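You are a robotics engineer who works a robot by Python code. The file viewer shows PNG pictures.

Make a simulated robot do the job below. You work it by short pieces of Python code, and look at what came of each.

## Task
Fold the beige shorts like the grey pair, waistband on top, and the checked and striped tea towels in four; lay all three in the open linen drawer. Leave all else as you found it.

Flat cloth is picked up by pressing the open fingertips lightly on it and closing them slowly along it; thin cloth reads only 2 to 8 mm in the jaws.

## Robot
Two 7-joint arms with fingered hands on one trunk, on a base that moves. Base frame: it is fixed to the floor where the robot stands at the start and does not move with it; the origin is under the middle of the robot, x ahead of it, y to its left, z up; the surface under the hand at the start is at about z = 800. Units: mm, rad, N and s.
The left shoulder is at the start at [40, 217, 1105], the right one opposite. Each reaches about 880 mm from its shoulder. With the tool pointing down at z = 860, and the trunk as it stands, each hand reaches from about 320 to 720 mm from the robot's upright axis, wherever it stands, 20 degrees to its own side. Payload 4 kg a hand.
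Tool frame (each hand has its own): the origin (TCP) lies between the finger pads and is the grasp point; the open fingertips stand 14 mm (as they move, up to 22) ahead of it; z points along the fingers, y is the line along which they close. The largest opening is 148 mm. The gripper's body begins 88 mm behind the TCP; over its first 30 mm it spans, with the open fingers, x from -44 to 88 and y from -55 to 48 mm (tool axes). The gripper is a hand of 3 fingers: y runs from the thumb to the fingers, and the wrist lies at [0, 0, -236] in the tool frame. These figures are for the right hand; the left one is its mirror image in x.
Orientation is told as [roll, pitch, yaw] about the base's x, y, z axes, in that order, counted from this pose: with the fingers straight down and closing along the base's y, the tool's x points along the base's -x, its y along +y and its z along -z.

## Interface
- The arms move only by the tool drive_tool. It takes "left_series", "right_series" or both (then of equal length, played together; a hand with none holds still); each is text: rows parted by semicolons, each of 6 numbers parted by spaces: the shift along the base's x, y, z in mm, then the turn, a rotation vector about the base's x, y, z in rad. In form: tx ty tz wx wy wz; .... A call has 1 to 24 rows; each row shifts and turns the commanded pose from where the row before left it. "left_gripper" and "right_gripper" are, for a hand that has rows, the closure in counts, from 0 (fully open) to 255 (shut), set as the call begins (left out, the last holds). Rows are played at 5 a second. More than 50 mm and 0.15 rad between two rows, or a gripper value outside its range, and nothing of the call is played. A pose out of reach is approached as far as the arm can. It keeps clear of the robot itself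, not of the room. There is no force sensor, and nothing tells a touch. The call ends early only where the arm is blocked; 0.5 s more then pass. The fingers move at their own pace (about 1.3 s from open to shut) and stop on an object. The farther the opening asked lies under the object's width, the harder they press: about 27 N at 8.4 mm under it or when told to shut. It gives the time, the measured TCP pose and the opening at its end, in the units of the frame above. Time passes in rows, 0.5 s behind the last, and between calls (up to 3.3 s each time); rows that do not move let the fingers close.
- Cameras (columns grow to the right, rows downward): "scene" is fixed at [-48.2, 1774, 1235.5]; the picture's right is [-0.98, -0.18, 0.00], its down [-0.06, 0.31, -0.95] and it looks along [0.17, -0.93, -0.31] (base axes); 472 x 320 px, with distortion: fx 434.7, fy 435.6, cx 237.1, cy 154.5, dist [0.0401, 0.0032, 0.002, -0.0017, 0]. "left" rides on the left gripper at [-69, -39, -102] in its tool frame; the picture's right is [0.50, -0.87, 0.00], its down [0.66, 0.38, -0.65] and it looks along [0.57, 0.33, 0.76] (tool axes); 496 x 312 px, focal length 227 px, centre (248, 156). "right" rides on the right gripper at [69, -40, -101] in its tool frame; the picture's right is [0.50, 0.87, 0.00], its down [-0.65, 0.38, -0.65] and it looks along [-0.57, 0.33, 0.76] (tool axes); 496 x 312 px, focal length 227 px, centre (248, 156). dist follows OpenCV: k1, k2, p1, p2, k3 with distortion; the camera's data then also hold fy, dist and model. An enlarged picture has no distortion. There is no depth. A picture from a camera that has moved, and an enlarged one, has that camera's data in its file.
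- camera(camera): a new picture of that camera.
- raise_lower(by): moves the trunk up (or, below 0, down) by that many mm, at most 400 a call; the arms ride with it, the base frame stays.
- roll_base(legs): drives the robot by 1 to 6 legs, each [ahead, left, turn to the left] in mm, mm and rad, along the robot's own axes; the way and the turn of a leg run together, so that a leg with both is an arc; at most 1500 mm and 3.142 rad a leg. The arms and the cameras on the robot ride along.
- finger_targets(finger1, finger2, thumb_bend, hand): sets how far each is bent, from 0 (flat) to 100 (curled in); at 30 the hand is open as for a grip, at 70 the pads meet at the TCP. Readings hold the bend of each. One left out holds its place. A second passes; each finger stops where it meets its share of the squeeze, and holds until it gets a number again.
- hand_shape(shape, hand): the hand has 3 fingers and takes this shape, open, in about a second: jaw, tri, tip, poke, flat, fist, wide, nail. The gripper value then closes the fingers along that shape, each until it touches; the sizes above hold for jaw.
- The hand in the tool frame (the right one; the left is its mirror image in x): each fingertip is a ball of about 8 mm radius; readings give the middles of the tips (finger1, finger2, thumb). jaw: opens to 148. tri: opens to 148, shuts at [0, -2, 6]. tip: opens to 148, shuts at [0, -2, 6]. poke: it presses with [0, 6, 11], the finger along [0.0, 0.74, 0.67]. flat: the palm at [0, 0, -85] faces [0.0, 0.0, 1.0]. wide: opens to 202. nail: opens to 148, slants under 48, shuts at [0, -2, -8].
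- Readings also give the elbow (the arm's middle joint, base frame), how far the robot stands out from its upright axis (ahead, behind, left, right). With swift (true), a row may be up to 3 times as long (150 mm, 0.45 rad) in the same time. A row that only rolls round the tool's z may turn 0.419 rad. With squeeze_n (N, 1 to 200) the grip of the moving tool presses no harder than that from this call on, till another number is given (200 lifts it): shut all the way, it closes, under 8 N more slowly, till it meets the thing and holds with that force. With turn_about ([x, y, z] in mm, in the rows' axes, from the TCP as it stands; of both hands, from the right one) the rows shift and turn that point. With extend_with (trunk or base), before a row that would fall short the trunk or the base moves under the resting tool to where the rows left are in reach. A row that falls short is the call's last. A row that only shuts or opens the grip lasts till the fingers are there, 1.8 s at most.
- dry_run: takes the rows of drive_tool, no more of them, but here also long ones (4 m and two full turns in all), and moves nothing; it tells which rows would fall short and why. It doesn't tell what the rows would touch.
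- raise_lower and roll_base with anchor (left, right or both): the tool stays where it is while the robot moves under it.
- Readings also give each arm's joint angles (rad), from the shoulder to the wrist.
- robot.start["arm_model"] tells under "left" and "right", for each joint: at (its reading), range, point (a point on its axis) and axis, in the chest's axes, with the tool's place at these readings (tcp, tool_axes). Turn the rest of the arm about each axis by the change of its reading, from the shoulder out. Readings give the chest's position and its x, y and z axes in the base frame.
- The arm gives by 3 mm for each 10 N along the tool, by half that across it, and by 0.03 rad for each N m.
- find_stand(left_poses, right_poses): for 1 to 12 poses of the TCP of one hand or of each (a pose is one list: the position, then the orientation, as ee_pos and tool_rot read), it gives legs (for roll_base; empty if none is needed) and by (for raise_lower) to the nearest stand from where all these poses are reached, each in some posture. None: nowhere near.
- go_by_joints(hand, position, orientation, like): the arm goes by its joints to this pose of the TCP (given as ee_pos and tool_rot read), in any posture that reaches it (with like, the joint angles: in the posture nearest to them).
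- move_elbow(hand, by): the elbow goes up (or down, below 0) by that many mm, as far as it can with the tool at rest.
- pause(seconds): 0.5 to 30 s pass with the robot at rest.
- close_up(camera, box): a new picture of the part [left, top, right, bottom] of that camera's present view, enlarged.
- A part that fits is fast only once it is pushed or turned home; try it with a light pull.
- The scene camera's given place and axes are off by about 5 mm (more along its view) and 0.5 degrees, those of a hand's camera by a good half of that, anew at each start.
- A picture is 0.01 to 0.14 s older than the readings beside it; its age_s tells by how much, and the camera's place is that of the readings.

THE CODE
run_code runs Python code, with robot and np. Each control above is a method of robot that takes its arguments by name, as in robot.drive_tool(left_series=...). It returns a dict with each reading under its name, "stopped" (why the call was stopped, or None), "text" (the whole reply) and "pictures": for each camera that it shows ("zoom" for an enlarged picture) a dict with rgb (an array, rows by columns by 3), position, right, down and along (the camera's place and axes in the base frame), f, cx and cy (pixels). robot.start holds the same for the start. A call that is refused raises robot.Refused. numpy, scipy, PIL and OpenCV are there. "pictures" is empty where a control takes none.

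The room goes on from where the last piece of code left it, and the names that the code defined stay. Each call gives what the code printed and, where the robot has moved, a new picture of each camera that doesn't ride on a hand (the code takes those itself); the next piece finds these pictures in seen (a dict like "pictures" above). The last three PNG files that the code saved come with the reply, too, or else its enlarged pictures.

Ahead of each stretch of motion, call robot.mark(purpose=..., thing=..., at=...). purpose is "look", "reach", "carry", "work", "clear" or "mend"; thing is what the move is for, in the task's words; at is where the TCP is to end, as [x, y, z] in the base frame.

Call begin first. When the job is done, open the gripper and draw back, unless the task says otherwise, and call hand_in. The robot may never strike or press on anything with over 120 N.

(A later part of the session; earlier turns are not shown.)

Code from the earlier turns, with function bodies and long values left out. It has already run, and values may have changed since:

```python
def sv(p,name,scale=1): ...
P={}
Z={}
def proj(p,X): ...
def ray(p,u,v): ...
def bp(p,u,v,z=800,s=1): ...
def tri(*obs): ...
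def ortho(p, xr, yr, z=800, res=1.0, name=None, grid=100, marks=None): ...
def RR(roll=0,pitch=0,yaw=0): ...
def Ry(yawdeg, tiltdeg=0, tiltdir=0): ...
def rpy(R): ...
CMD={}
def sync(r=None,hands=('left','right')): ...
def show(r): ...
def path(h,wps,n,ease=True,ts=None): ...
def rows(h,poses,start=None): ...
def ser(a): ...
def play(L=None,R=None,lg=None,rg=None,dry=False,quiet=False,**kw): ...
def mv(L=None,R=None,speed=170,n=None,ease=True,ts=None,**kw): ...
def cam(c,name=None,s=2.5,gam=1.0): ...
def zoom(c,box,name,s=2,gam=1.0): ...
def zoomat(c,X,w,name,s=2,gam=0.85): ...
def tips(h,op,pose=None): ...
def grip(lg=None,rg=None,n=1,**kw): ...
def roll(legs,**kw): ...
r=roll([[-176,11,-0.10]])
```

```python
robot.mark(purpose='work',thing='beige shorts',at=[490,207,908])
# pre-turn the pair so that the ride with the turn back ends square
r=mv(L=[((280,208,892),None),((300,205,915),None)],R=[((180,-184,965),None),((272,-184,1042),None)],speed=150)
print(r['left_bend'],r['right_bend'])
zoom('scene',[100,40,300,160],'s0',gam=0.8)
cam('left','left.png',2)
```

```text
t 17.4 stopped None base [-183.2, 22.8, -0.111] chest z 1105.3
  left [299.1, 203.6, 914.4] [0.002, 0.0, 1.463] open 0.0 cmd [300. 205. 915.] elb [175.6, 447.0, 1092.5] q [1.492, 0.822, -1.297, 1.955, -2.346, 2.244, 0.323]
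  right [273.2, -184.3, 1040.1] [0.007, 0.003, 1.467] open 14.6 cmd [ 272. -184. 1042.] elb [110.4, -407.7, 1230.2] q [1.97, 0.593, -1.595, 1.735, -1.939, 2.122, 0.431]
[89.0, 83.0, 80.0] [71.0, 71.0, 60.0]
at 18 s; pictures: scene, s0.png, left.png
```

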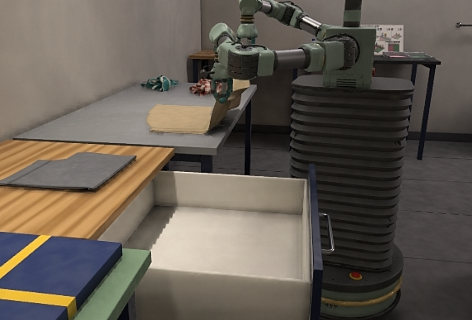

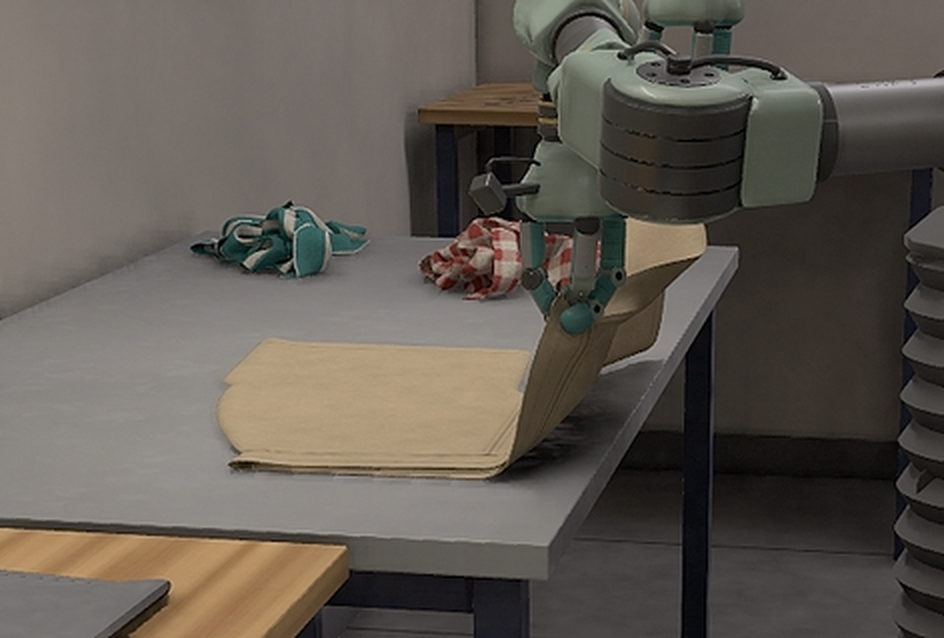

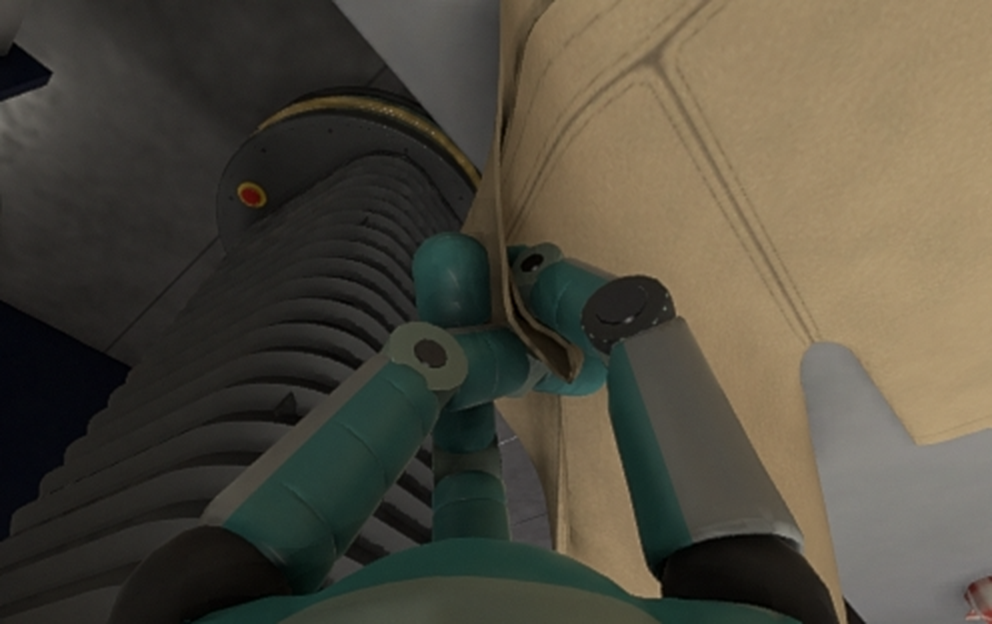

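```python
print(bp(P['left'],655,62,806,2),bp(P['left'],815,343,804,2))
r=roll([[196,-39,0.105]])
print(r['left_bend'],r['right_bend'])
zoom('scene',[100,40,300,160],'s0',gam=0.8)
cam('left','left.png',2);cam('right','right.png',2)
```

```text
[371.87755302 194.88310345 806.        ] [389.82608874 -22.1871668  804.        ]
t 20.8 stopped None base [15.9, -28.8, -0.0] chest z 1103.8
  left [472.5, 205.9, 914.6] [0.001, 0.0, 1.571] open 0.0 cmd [472.5 205.9 914.6] elb [323.1, 434.7, 1092.6] q [1.492, 0.824, -1.297, 1.957, -2.346, 2.243, 0.325]
  right [487.7, -184.3, 1039.9] [0.004, 0.002, 1.573] open 14.6 cmd [ 487.7 -184.3 1039.9] elb [351.6, -425.4, 1229.5] q [1.97, 0.593, -1.593, 1.738, -1.939, 2.121, 0.436]
[89.0, 83.0, 81.0] [71.0, 71.0, 60.0]
at 21 s; pictures: scene, s0.png, left.png, right.png
```

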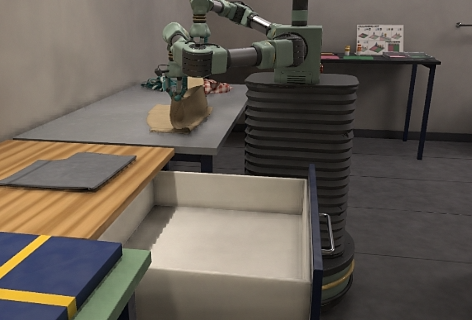

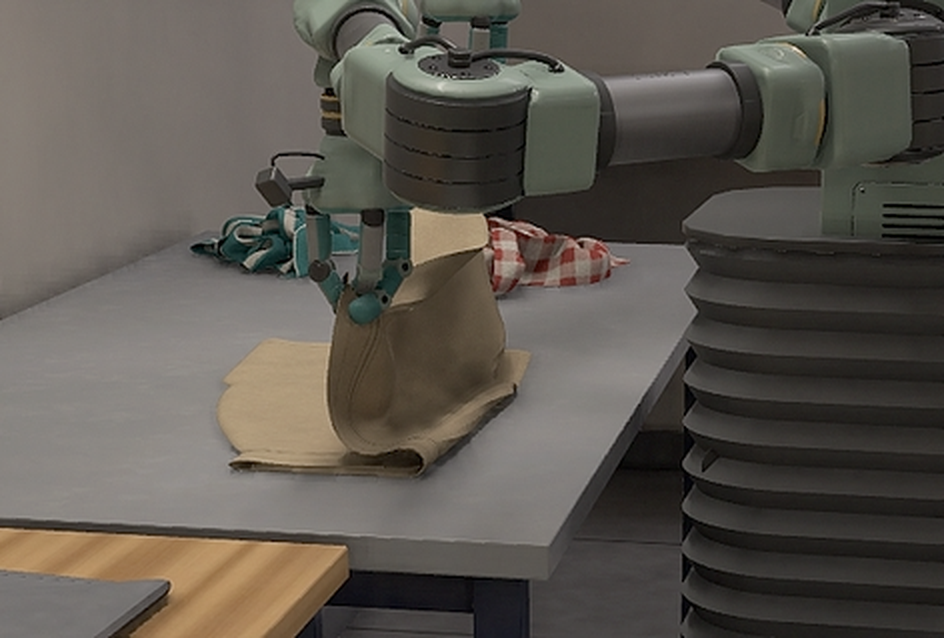

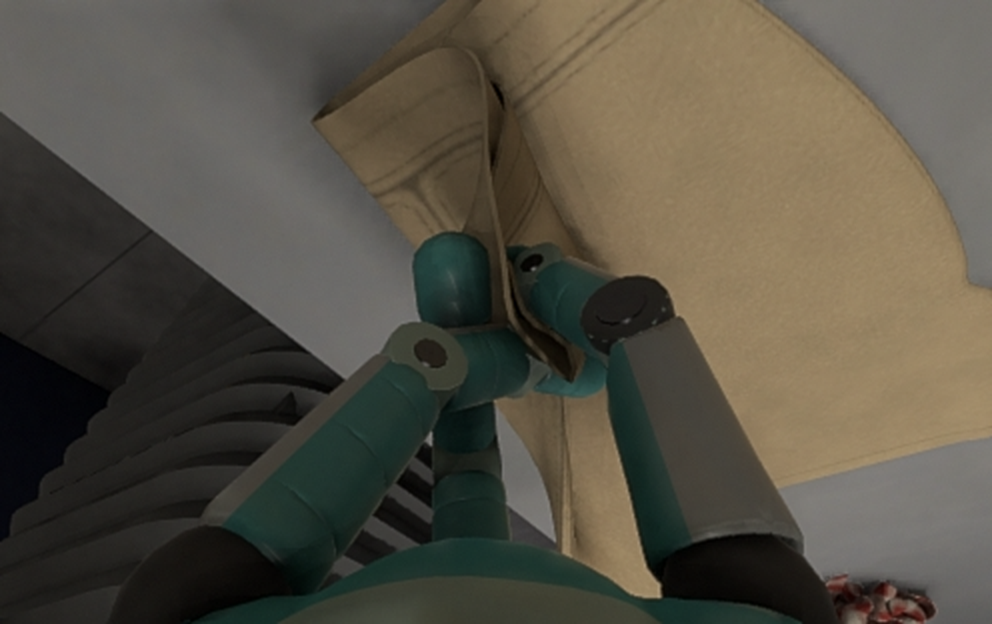

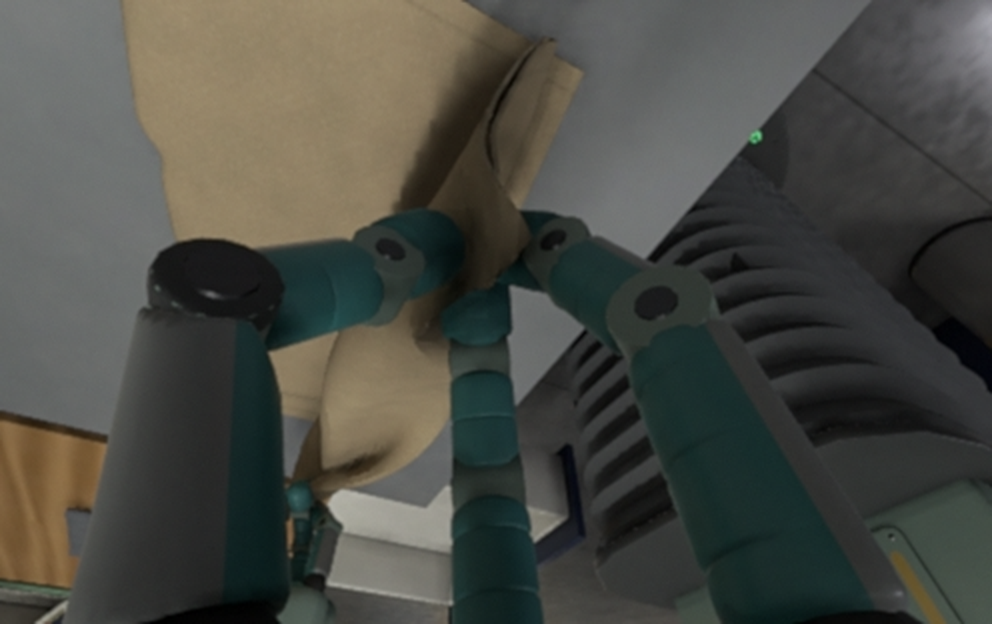

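```python
_=ortho(P['left'],(300,800),(-350,350),z=804,res=0.7,name='o1.png',grid=50)
_=ortho(P['right'],(300,800),(-350,350),z=804,res=0.7,name='o2.png',grid=50)
print('far waist corner',bp(Z['s0'],230,464,808,2),'far hem corner',bp(Z['s0'],268,339,808,2))
print('fold waist',tri((P['left'],312,120,2),(Z['s0'],424,463,2)))
zoom('left',[180,90,340,210],'lz',gam=0.8)
```

```text
far waist corner [567.94358874 273.12996366 808.        ] far hem corner [ 712.29552695 -200.36787453  808.        ]
fold waist (array([411.96134867, 257.1503359 , 812.3198293 ]), [0.1, 0.1])
at 21 s; pictures: o1.png, o2.png, lz.png
```

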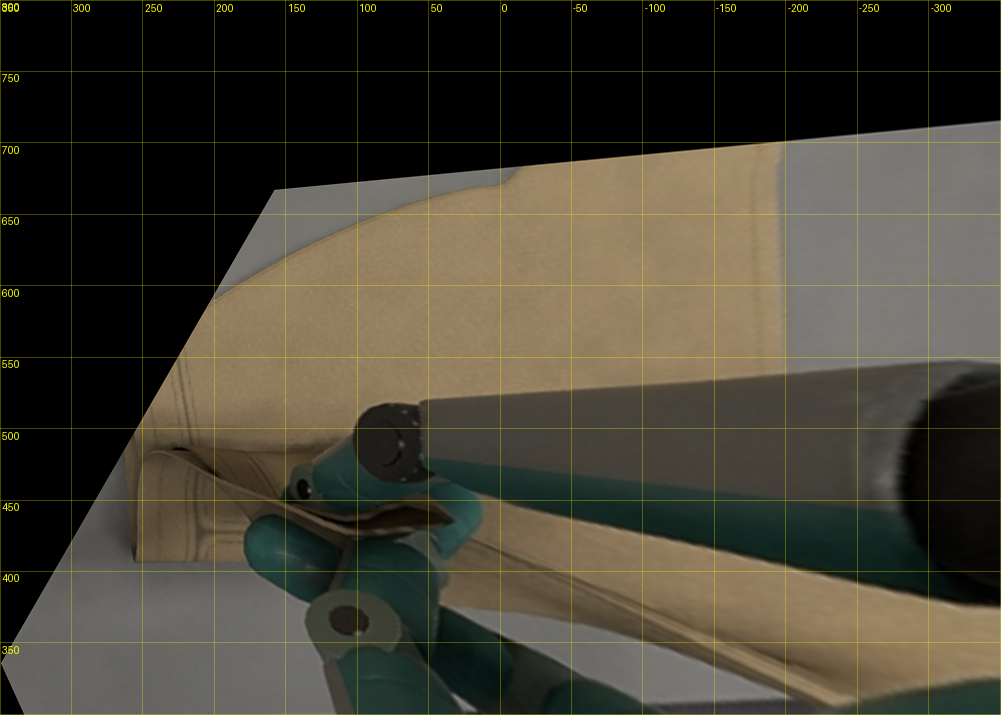

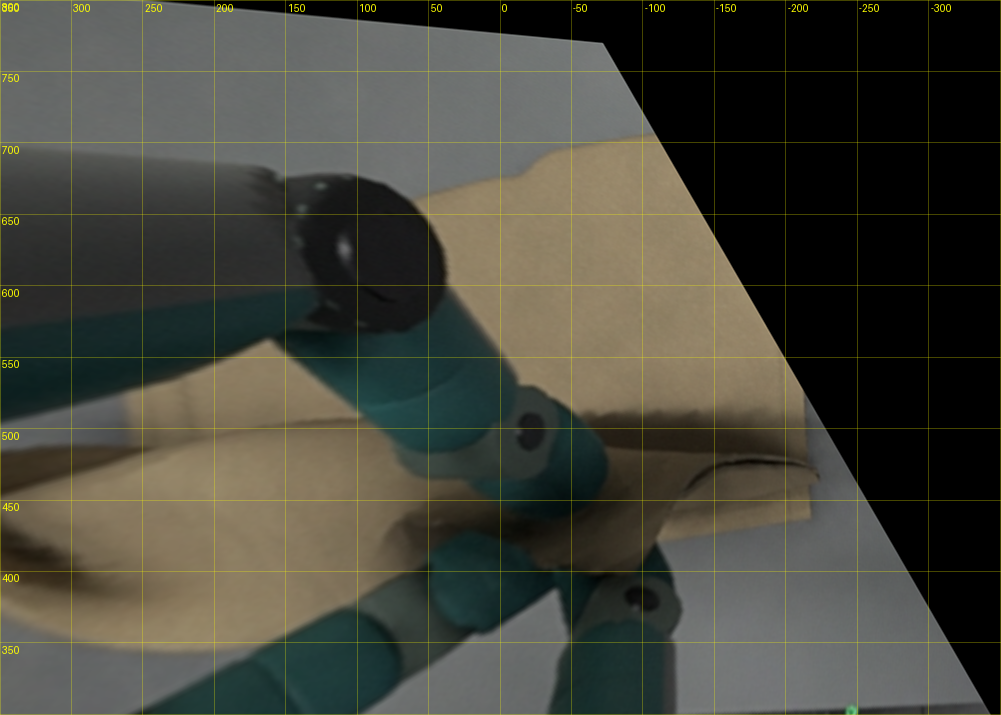

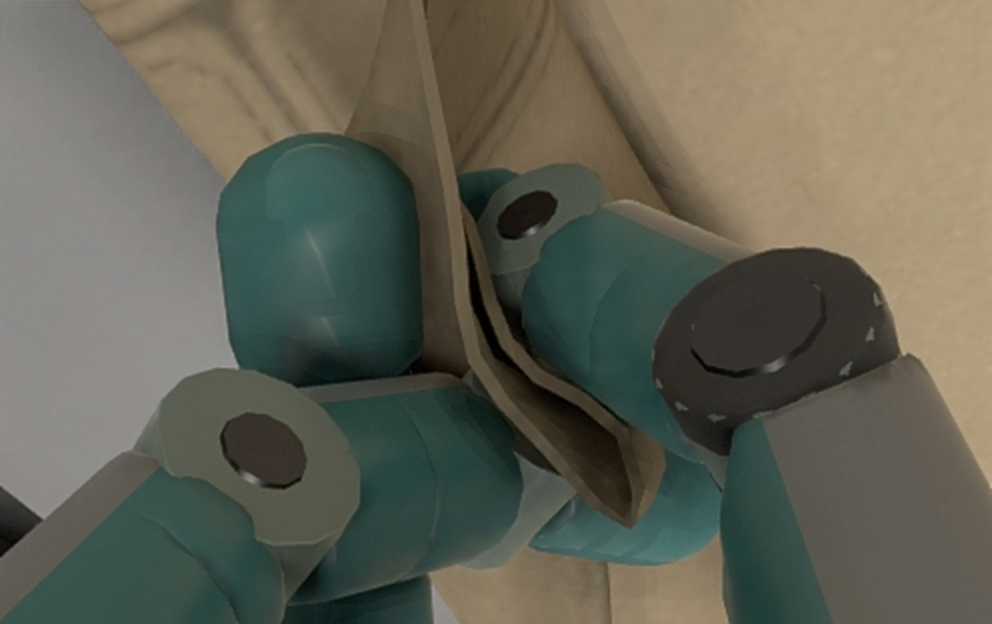

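```python
print(bp(Z['s0'],517,388,810,2))
robot.mark(purpose='mend',thing='beige shorts',at=[340,206,928])
r=mv(L=[((410,206,945),None),((340,206,928),None)],R=[((450,-184,1052),None),((415,-184,1050),None)],speed=120)
zoom('scene',[100,40,300,160],'s0',gam=0.8)
cam('left','left.png',2);cam('right','right.png',2)
```

```text
[405.64947188 -21.83509256 810.        ]
t 22.6 stopped None base [15.8, -28.8, -0.0] chest z 1103.8
  left [342.0, 204.7, 928.4] [0.0, 0.0, 1.571] open 0.0 cmd [340. 206. 928.] elb [291.8, 467.1, 1085.0] q [1.442, 0.948, -1.14, 2.443, -2.227, 2.323, 0.649]
  right [414.3, -184.4, 1050.8] [0.004, 0.002, 1.573] open 14.6 cmd [ 415. -184. 1050.] elb [335.0, -447.1, 1233.9] q [1.99, 0.663, -1.491, 2.002, -1.873, 2.152, 0.639]
at 24 s; pictures: scene, s0.png, left.png, right.png
```

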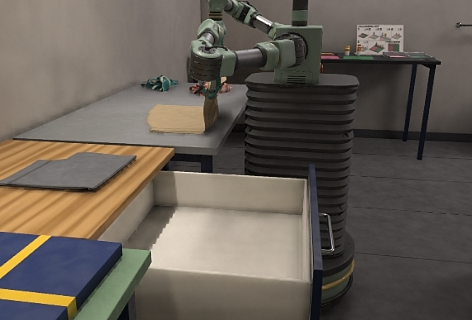

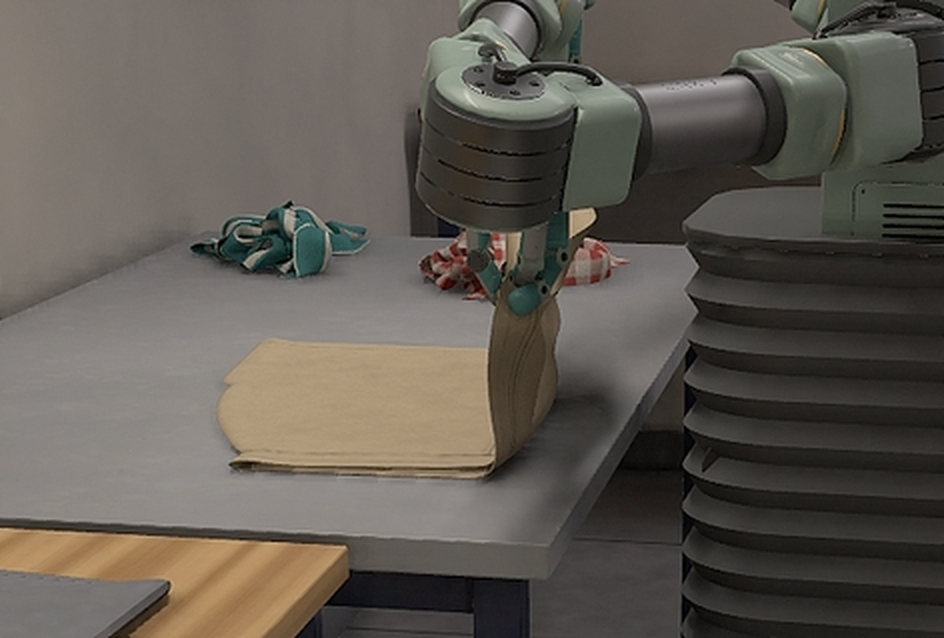

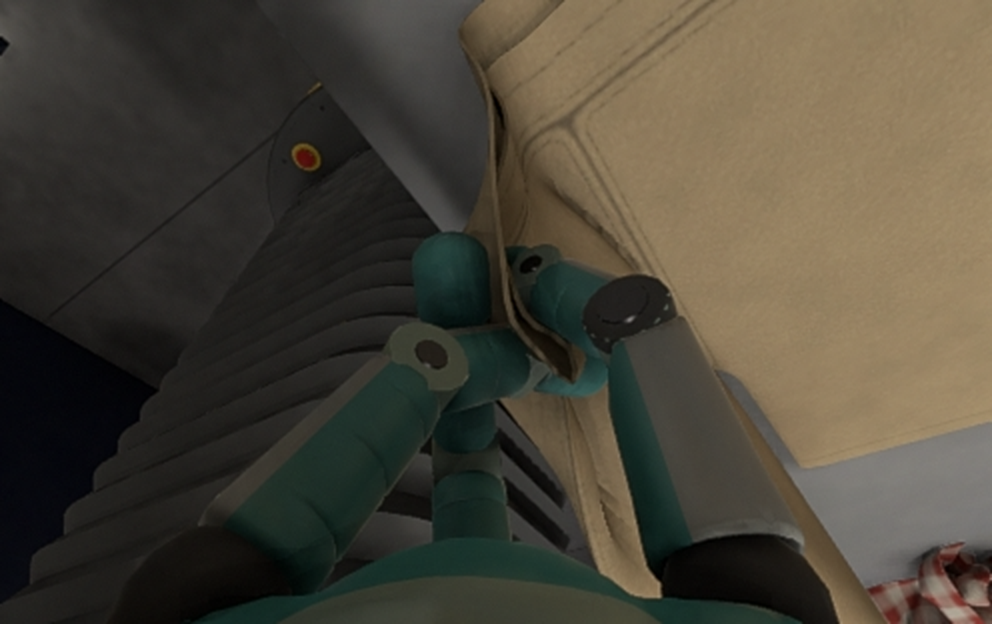

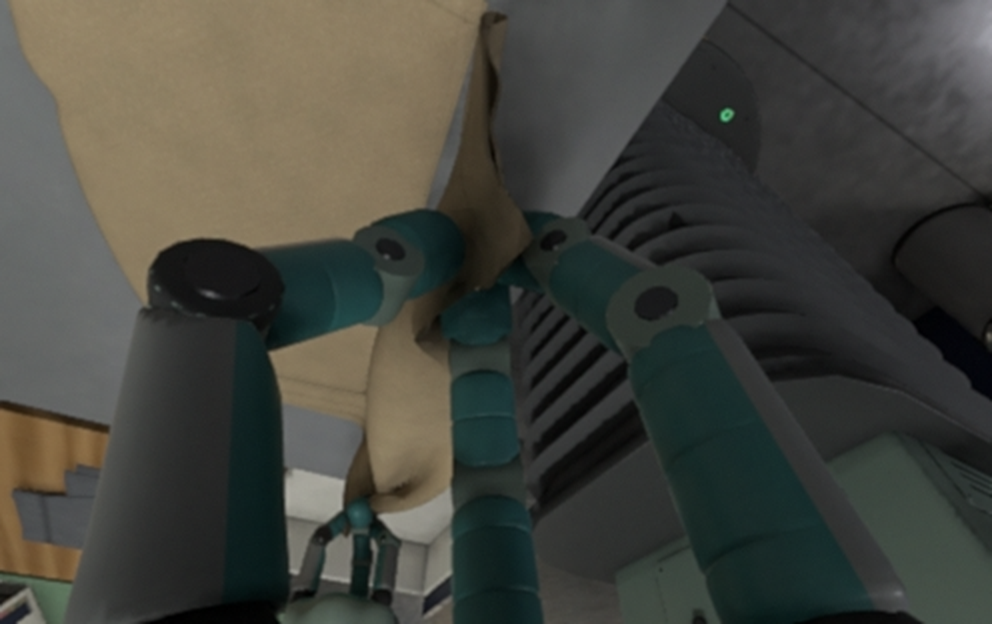

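```python
robot.mark(purpose='work',thing='beige shorts',at=[445,216,866])
r=mv(L=[((378,209,884),None),((445,216,866),None)],R=[((445,-182,1022),None),((520,-176,965),None)],speed=100)
zoom('scene',[100,60,260,160],'s0',gam=0.8)
cam('left','left.png',2);cam('right','right.png',2)
```

```text
t 25.8 stopped None base [15.8, -28.8, -0.0] chest z 1103.8
  left [447.1, 214.6, 867.0] [0.003, 0.0, 1.571] open 0.0 cmd [445. 216. 866.] elb [301.8, 453.1, 1060.6] q [1.37, 0.892, -1.3, 2.072, -2.374, 2.147, 0.414]
  right [520.1, -176.9, 963.4] [0.006, 0.002, 1.573] open 14.6 cmd [ 520. -176.  965.] elb [370.7, -414.2, 1182.4] q [1.819, 0.562, -1.63, 1.689, -2.007, 1.983, 0.471]
at 26 s; pictures: scene, s0.png, left.png, right.png
```

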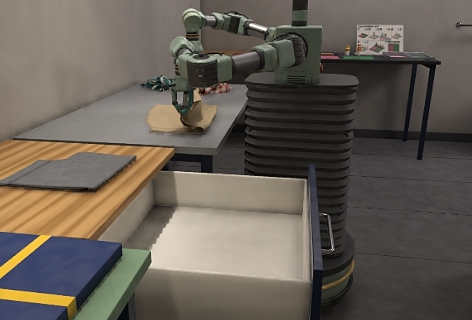

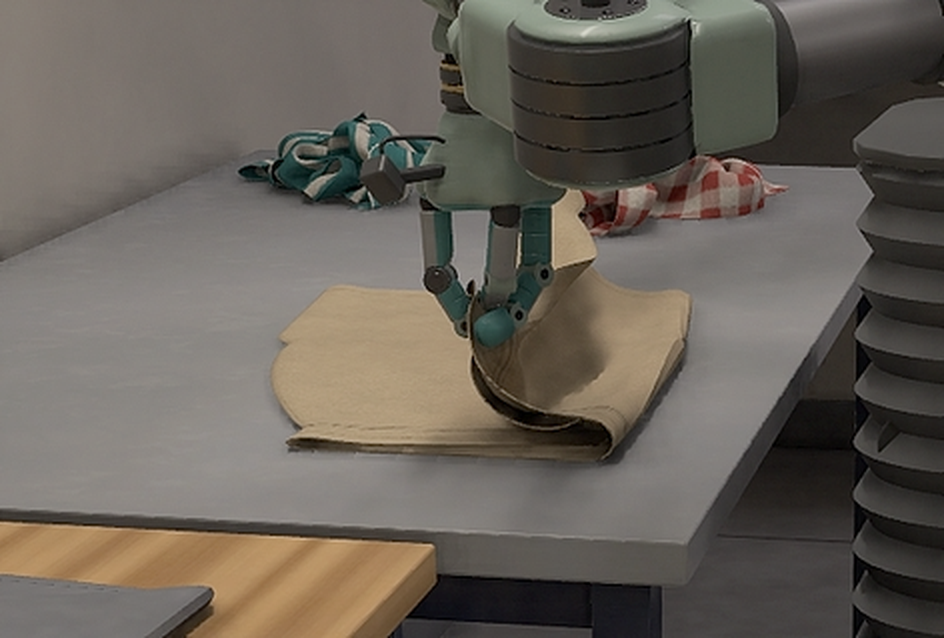

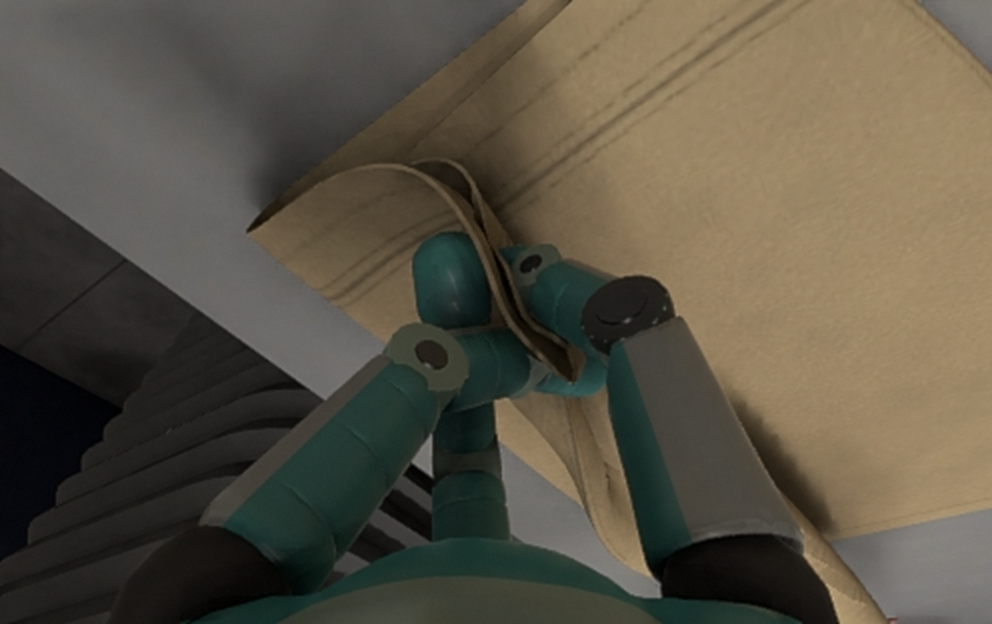

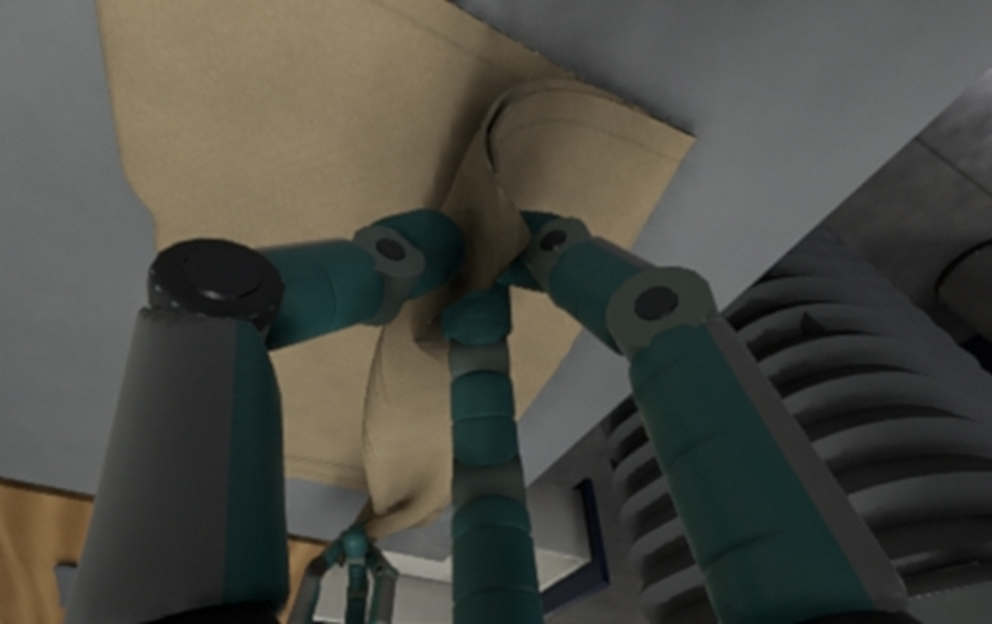

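```python
print('fold waist',tri((P['left'],247,231,2),(Z['s0'],614,440,2)))
print('inner hem top',bp(P['right'],696,138,806,2))
_=ortho(P['left'],(300,800),(-350,350),z=805,res=0.7,name='o1.png',grid=50)
_=ortho(P['right'],(300,800),(-350,350),z=805,res=0.7,name='o2.png',grid=50)
mv(L=[((525,228,826),None)],R=[((665,-162,826),None)],dry=True)
```

```text
fold waist (array([358.29126105, 253.47052588, 814.3592519 ]), [0.3, 0.3])
inner hem top [ 416.1900664 -222.1961061  806.       ]
every row is in reach
left fingertips at the last pose, as now bent (base frame): [[542.0, 199.0, 844.0], [526.0, 245.0, 838.0], [524.0, 226.0, 826.0]]
right fingertips at the last pose, as now bent (base frame): [[669.0, -168.0, 818.0], [672.0, -155.0, 819.0], [687.0, -162.0, 823.0]]
at 26 s; pictures: scene, o1.png, o2.png
```

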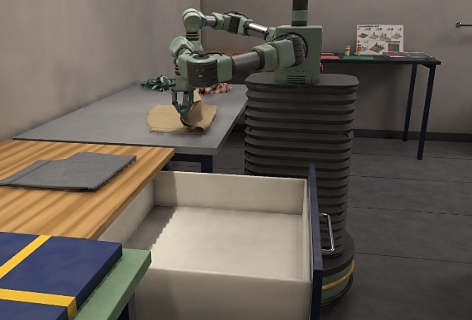

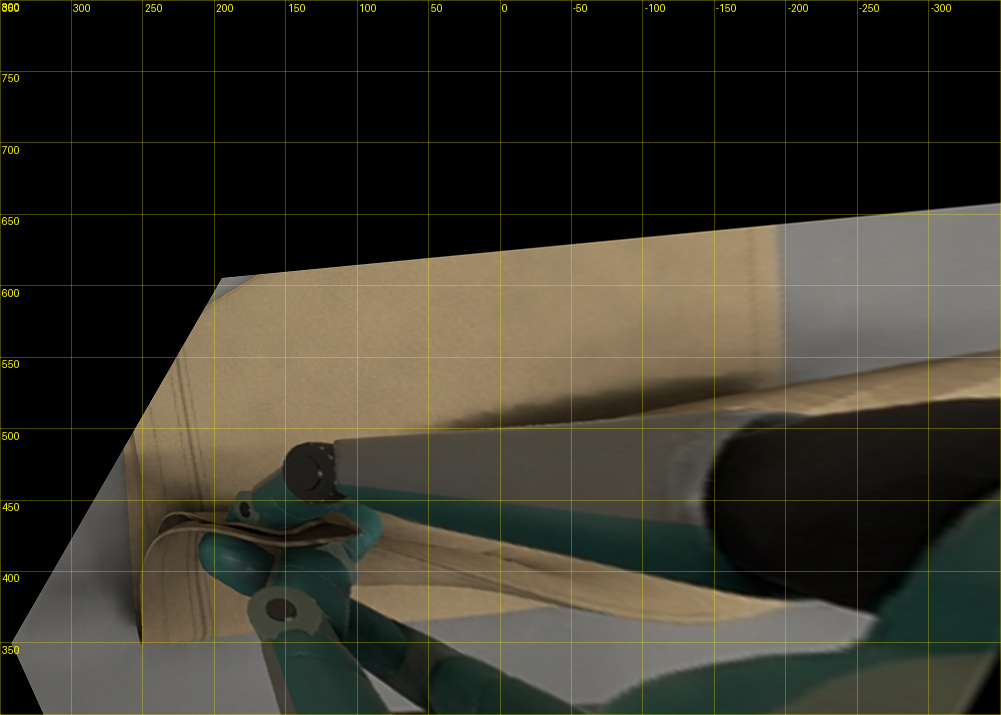

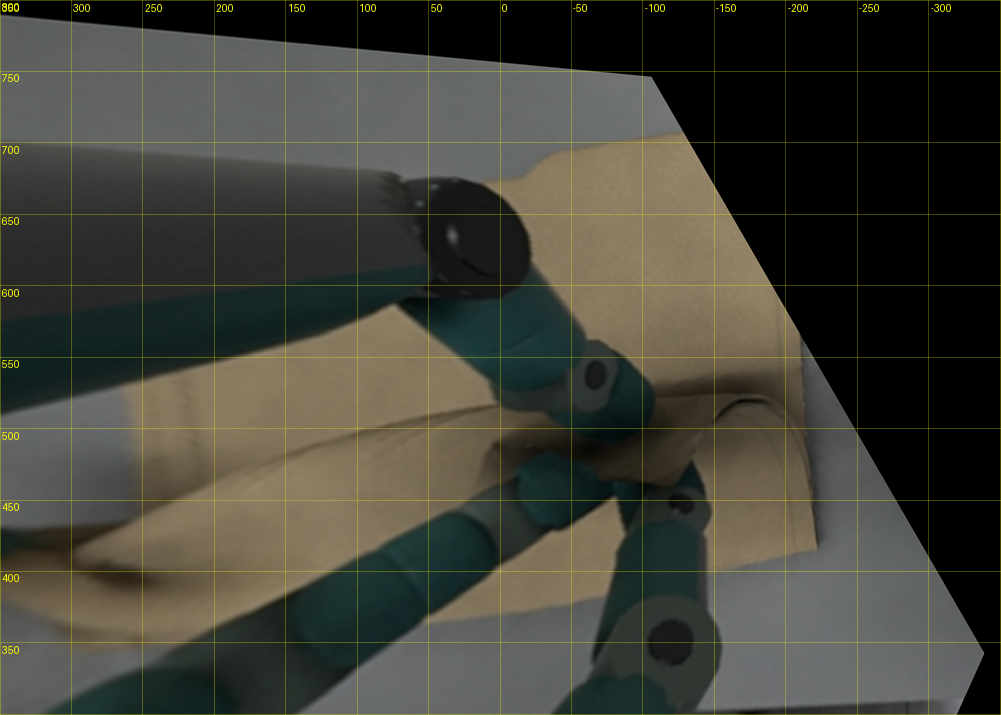

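```python
robot.mark(purpose='work',thing='beige shorts',at=[524,228,828])
r=mv(L=[((495,224,845),None),((524,228,828),Ry(92,15,180))],R=[((610,-166,878),None),((662,-160,832),Ry(92))],speed=100)
zoom('scene',[100,70,240,150],'s0',gam=0.8)
cam('left','left.png',2);cam('right','right.png',2)
```

```text
t 29.1 stopped None base [15.8, -28.8, -0.0] chest z 1104.0
  left [524.9, 226.9, 828.5] [0.259, -0.01, 1.606] open 0.0 cmd [524. 228. 828.] elb [358.1, 394.5, 1065.9] q [1.426, 0.677, -1.466, 1.435, -2.276, 2.183, 0.037]
  right [662.4, -157.7, 830.7] [0.002, 0.0, 1.603] open 14.5 cmd [ 662. -160.  832.] elb [417.0, -298.9, 1098.5] q [1.567, 0.232, -1.716, 0.876, -2.021, 1.749, 0.068]
at 29 s; pictures: scene, s0.png, left.png, right.png
```

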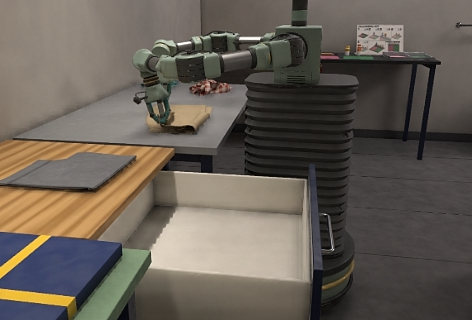

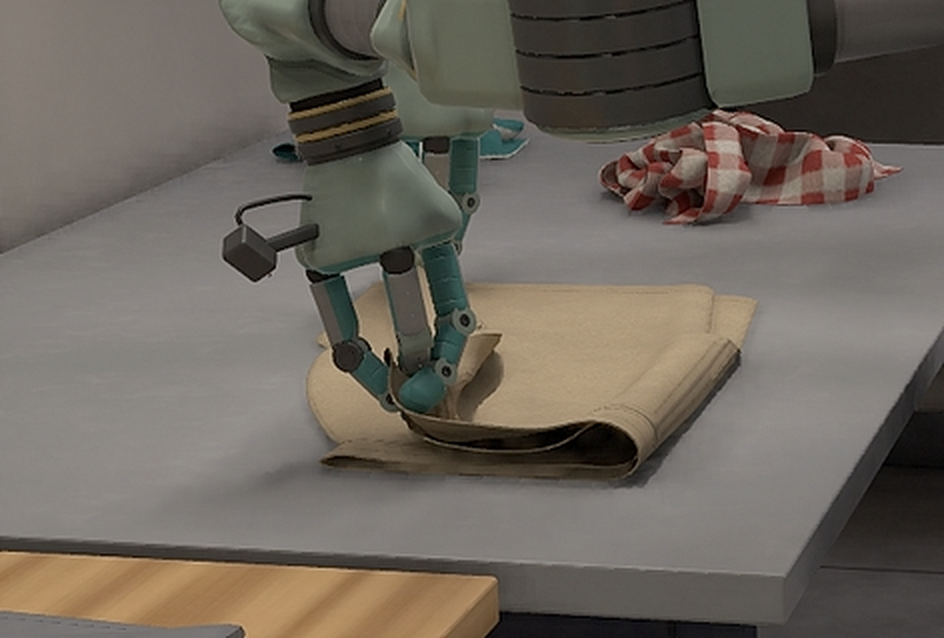

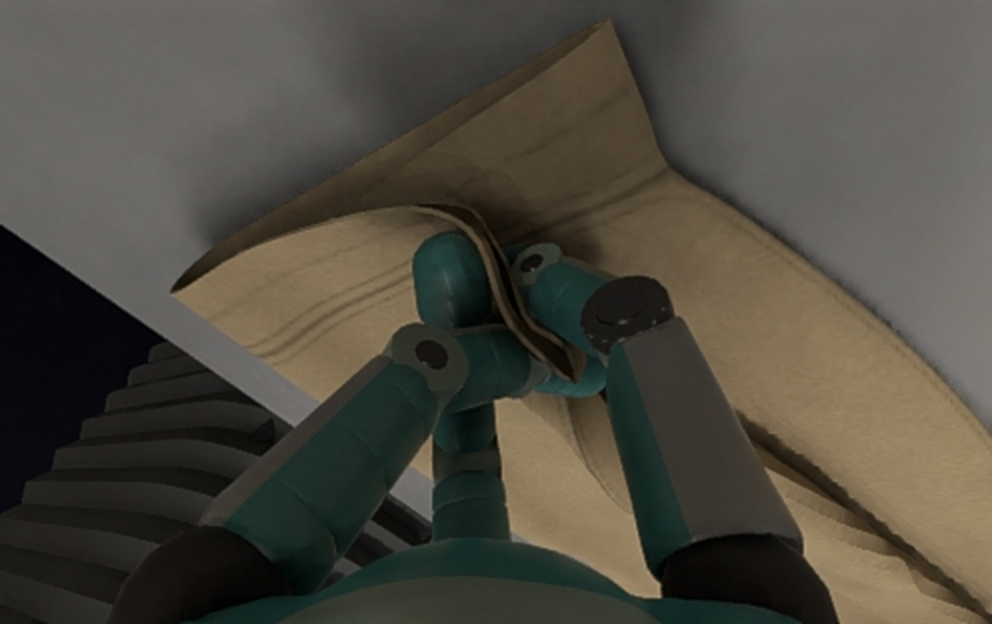

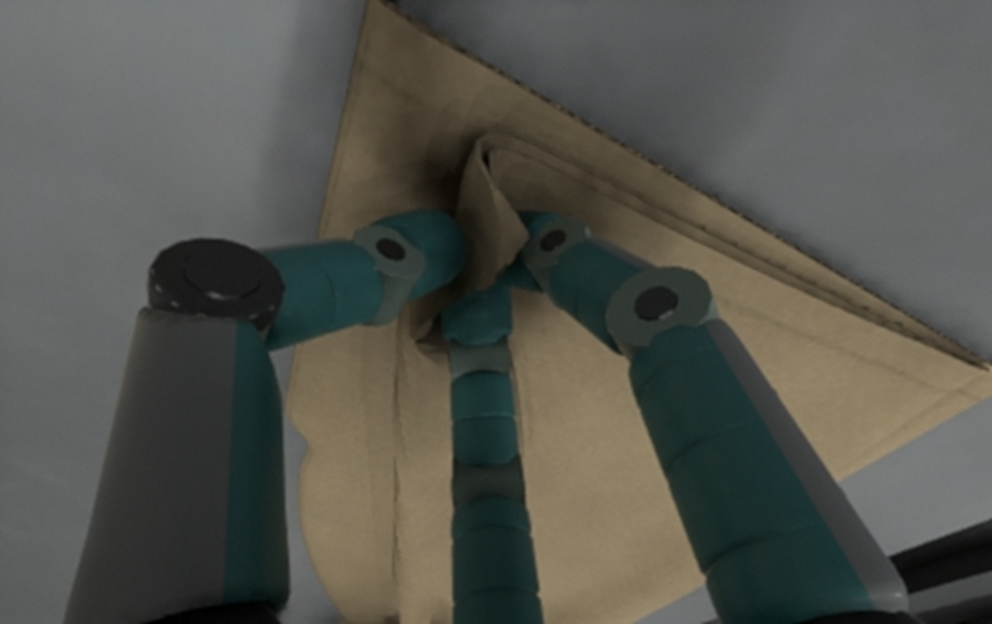

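```python
_=ortho(P['left'],(300,800),(-350,350),z=806,res=0.7,name='o1.png',grid=50)
_=ortho(P['right'],(300,800),(-350,350),z=806,res=0.7,name='o2.png',grid=50)
_=ortho(Z['s0'],(300,800),(-350,350),z=806,res=0.7,name='o3.png',grid=50)
```

```text
at 29 s; pictures: o1.png, o2.png, o3.png
```

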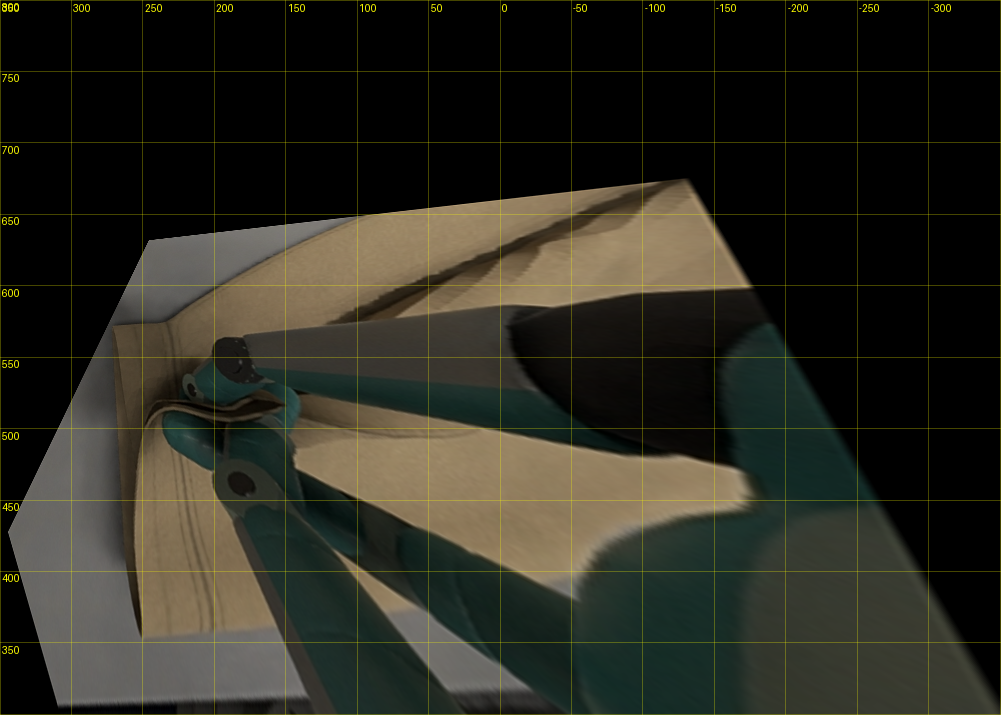

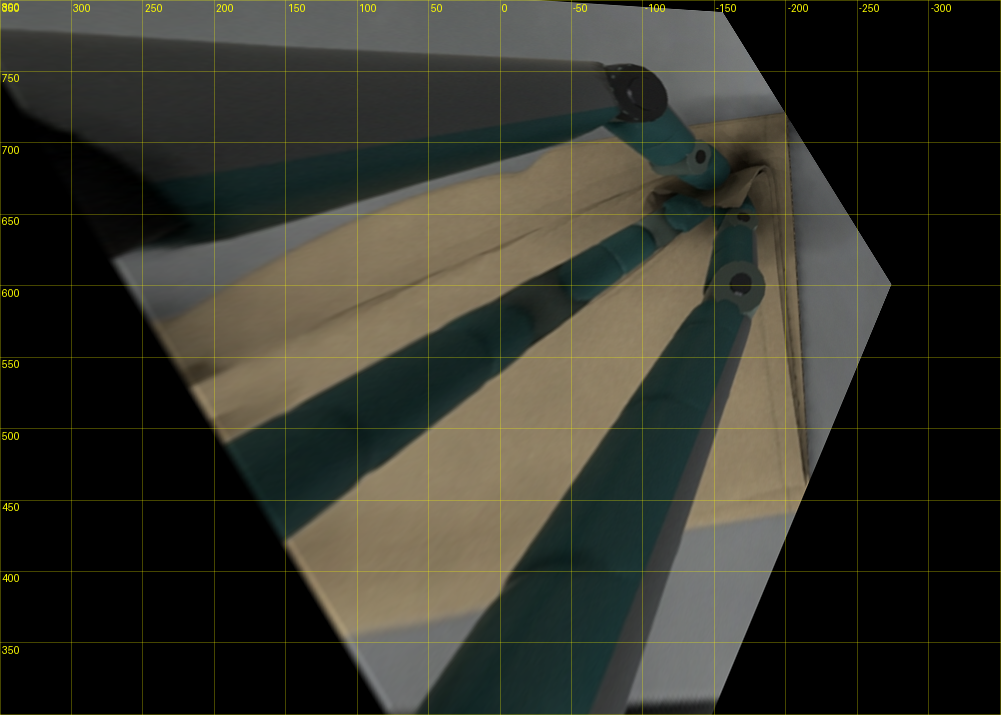

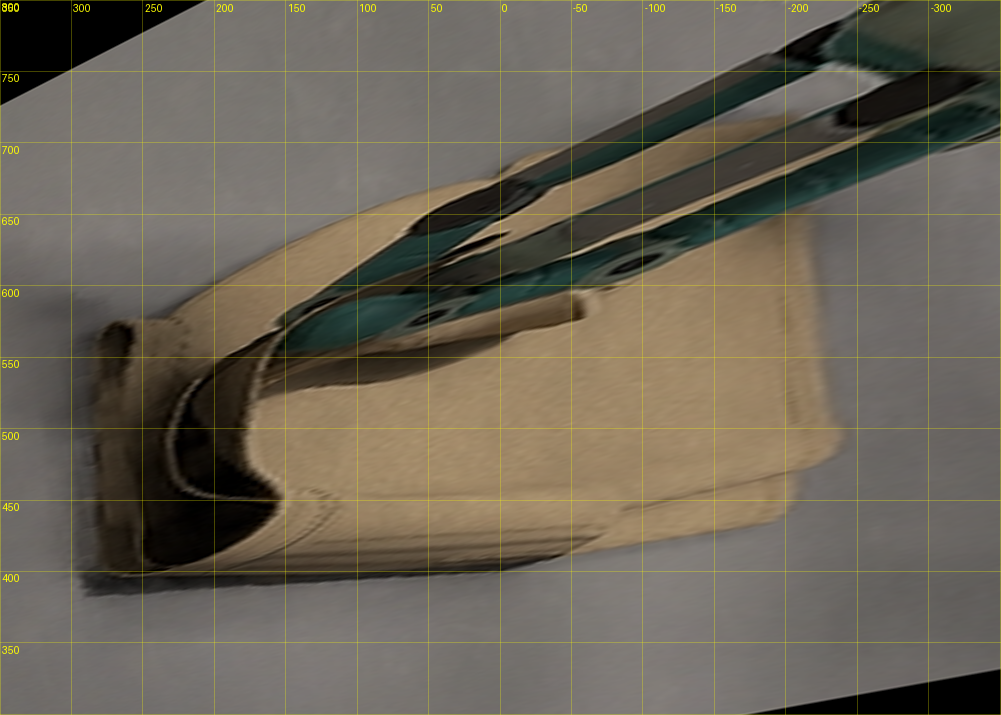

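```python
robot.mark(purpose='clear',thing='beige shorts',at=[560,228,885])
L=[((526,228,829),None),((530,228,830),None),((540,228,833),None),((555,228,840),None),((568,228,852),None),((572,228,868),None),((570,228,885),None),((566,228,895),None)]
R=[((663,-160,832),None),((665,-160,832),None),((672,-160,833),None),((684,-160,838),Ry(92,4,0)),((696,-160,848),Ry(92,8,0)),((700,-160,864),Ry(92,10,0)),((696,-160,882),Ry(92,10,0)),((690,-160,895),Ry(92,10,0))]
def fill(h,W):
    Rc=CMD[h][1]; out=[]
    for p,Q in W:
        Rc=Rc if Q is None else Q; out.append((np.array(p,float),Rc))
    return out
r=play(fill('left',L),fill('right',R),lg=160,rg=160)
zoom('scene',[100,70,240,150],'s0',gam=0.8)
cam('left','left.png',2);cam('right','right.png',2)
```

```text
t 31.3 stopped None base [15.8, -28.8, -0.0] chest z 1103.3
  left [566.5, 225.9, 894.8] [0.259, -0.01, 1.604] open 51.6 cmd [566. 228. 895.] elb [378.5, 363.0, 1112.9] q [1.597, 0.578, -1.536, 1.197, -2.264, 2.309, -0.168]
  right [692.6, -162.1, 892.6] [-0.179, 0.009, 1.602] open 57.6 cmd [ 690. -160.  895.] elb [415.2, -314.9, 1134.5] q [1.665, 0.283, -1.693, 0.993, -2.073, 1.682, 0.173]
at 31 s; pictures: scene, s0.png, left.png, right.png
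```

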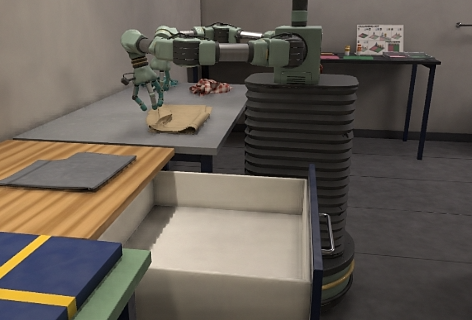

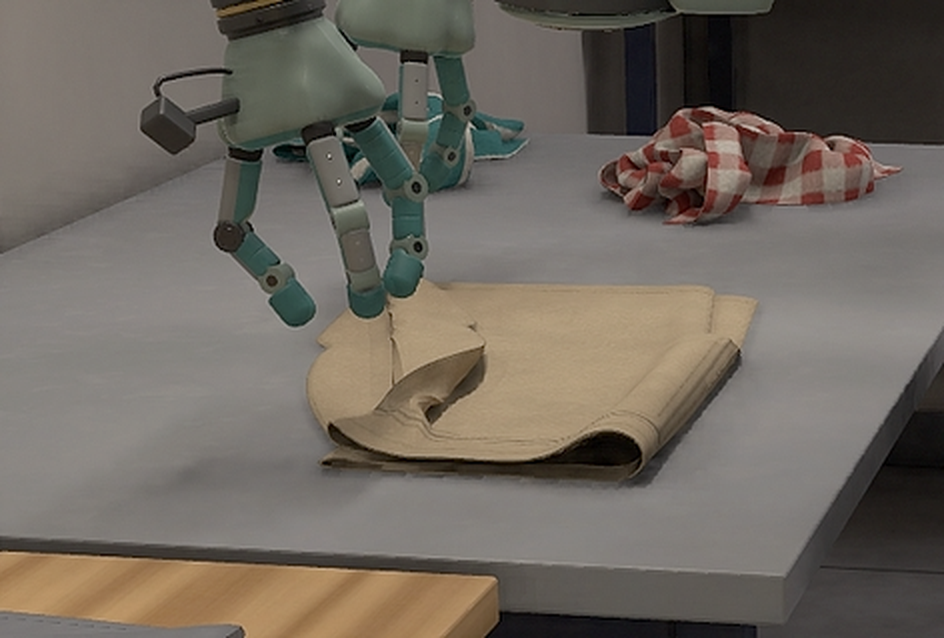

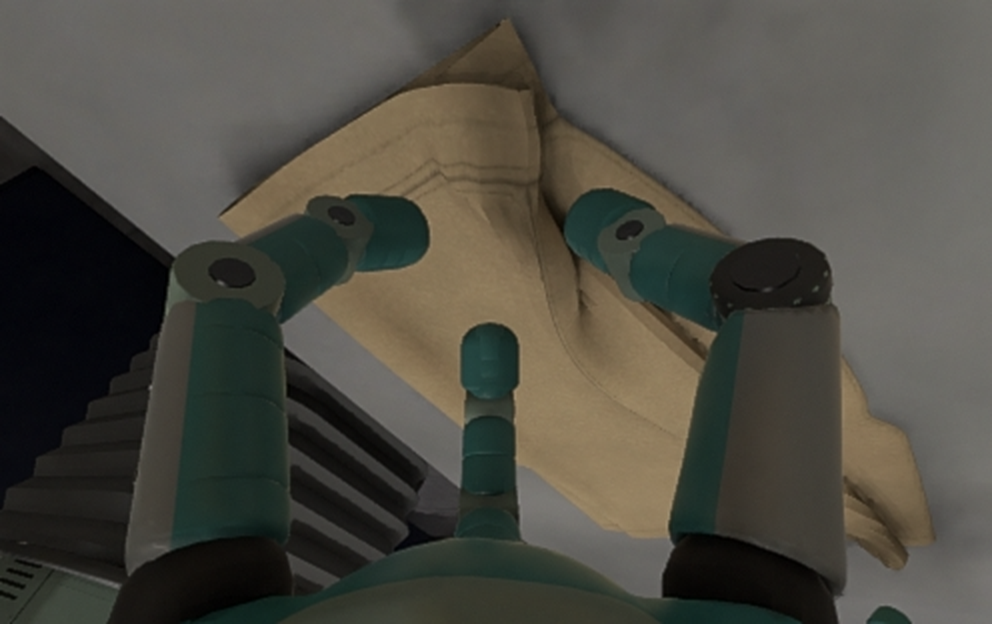

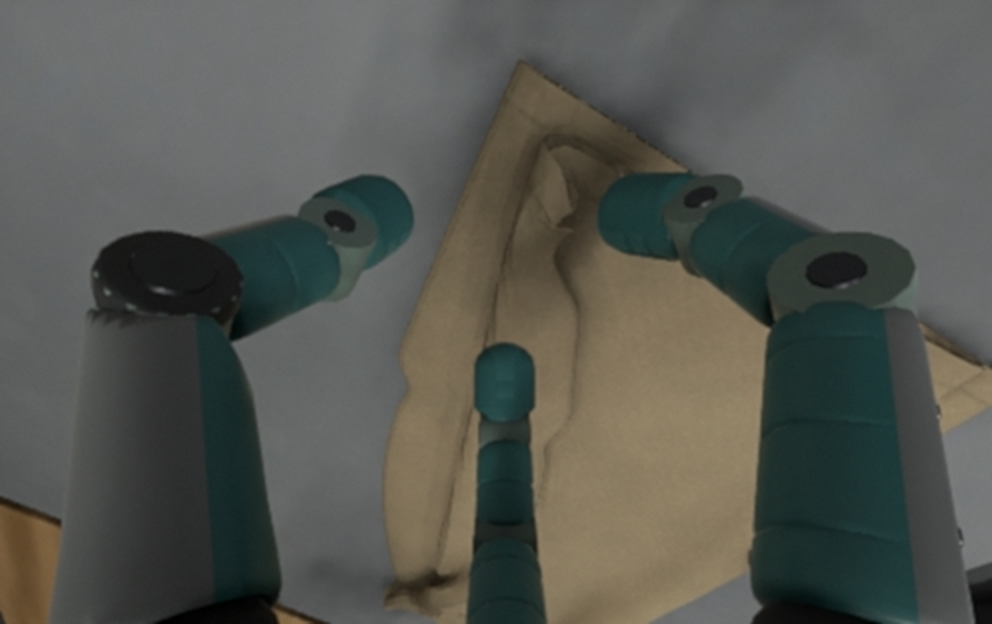

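```python
_=ortho(P['left'],(300,800),(-350,350),z=820,res=0.7,name='o1.png',grid=50)
_=ortho(P['right'],(300,800),(-350,350),z=820,res=0.7,name='o2.png',grid=50)
zoom('scene',[135,95,215,140],'s1',gam=0.8)
print(tri((Z['s0'],470,328,2),(P['right'],570,418,2)))
print(tri((Z['s0'],484,345,2),(P['right'],546,450,2)))
```

```text
(array([595.15622995, -60.55871696, 809.99545208]), [4.4, 4.4])
(array([579.12841302, -23.2688274 , 805.72220325]), [1.5, 1.5])
at 31 s; pictures: o1.png, o2.png, s1.png
```

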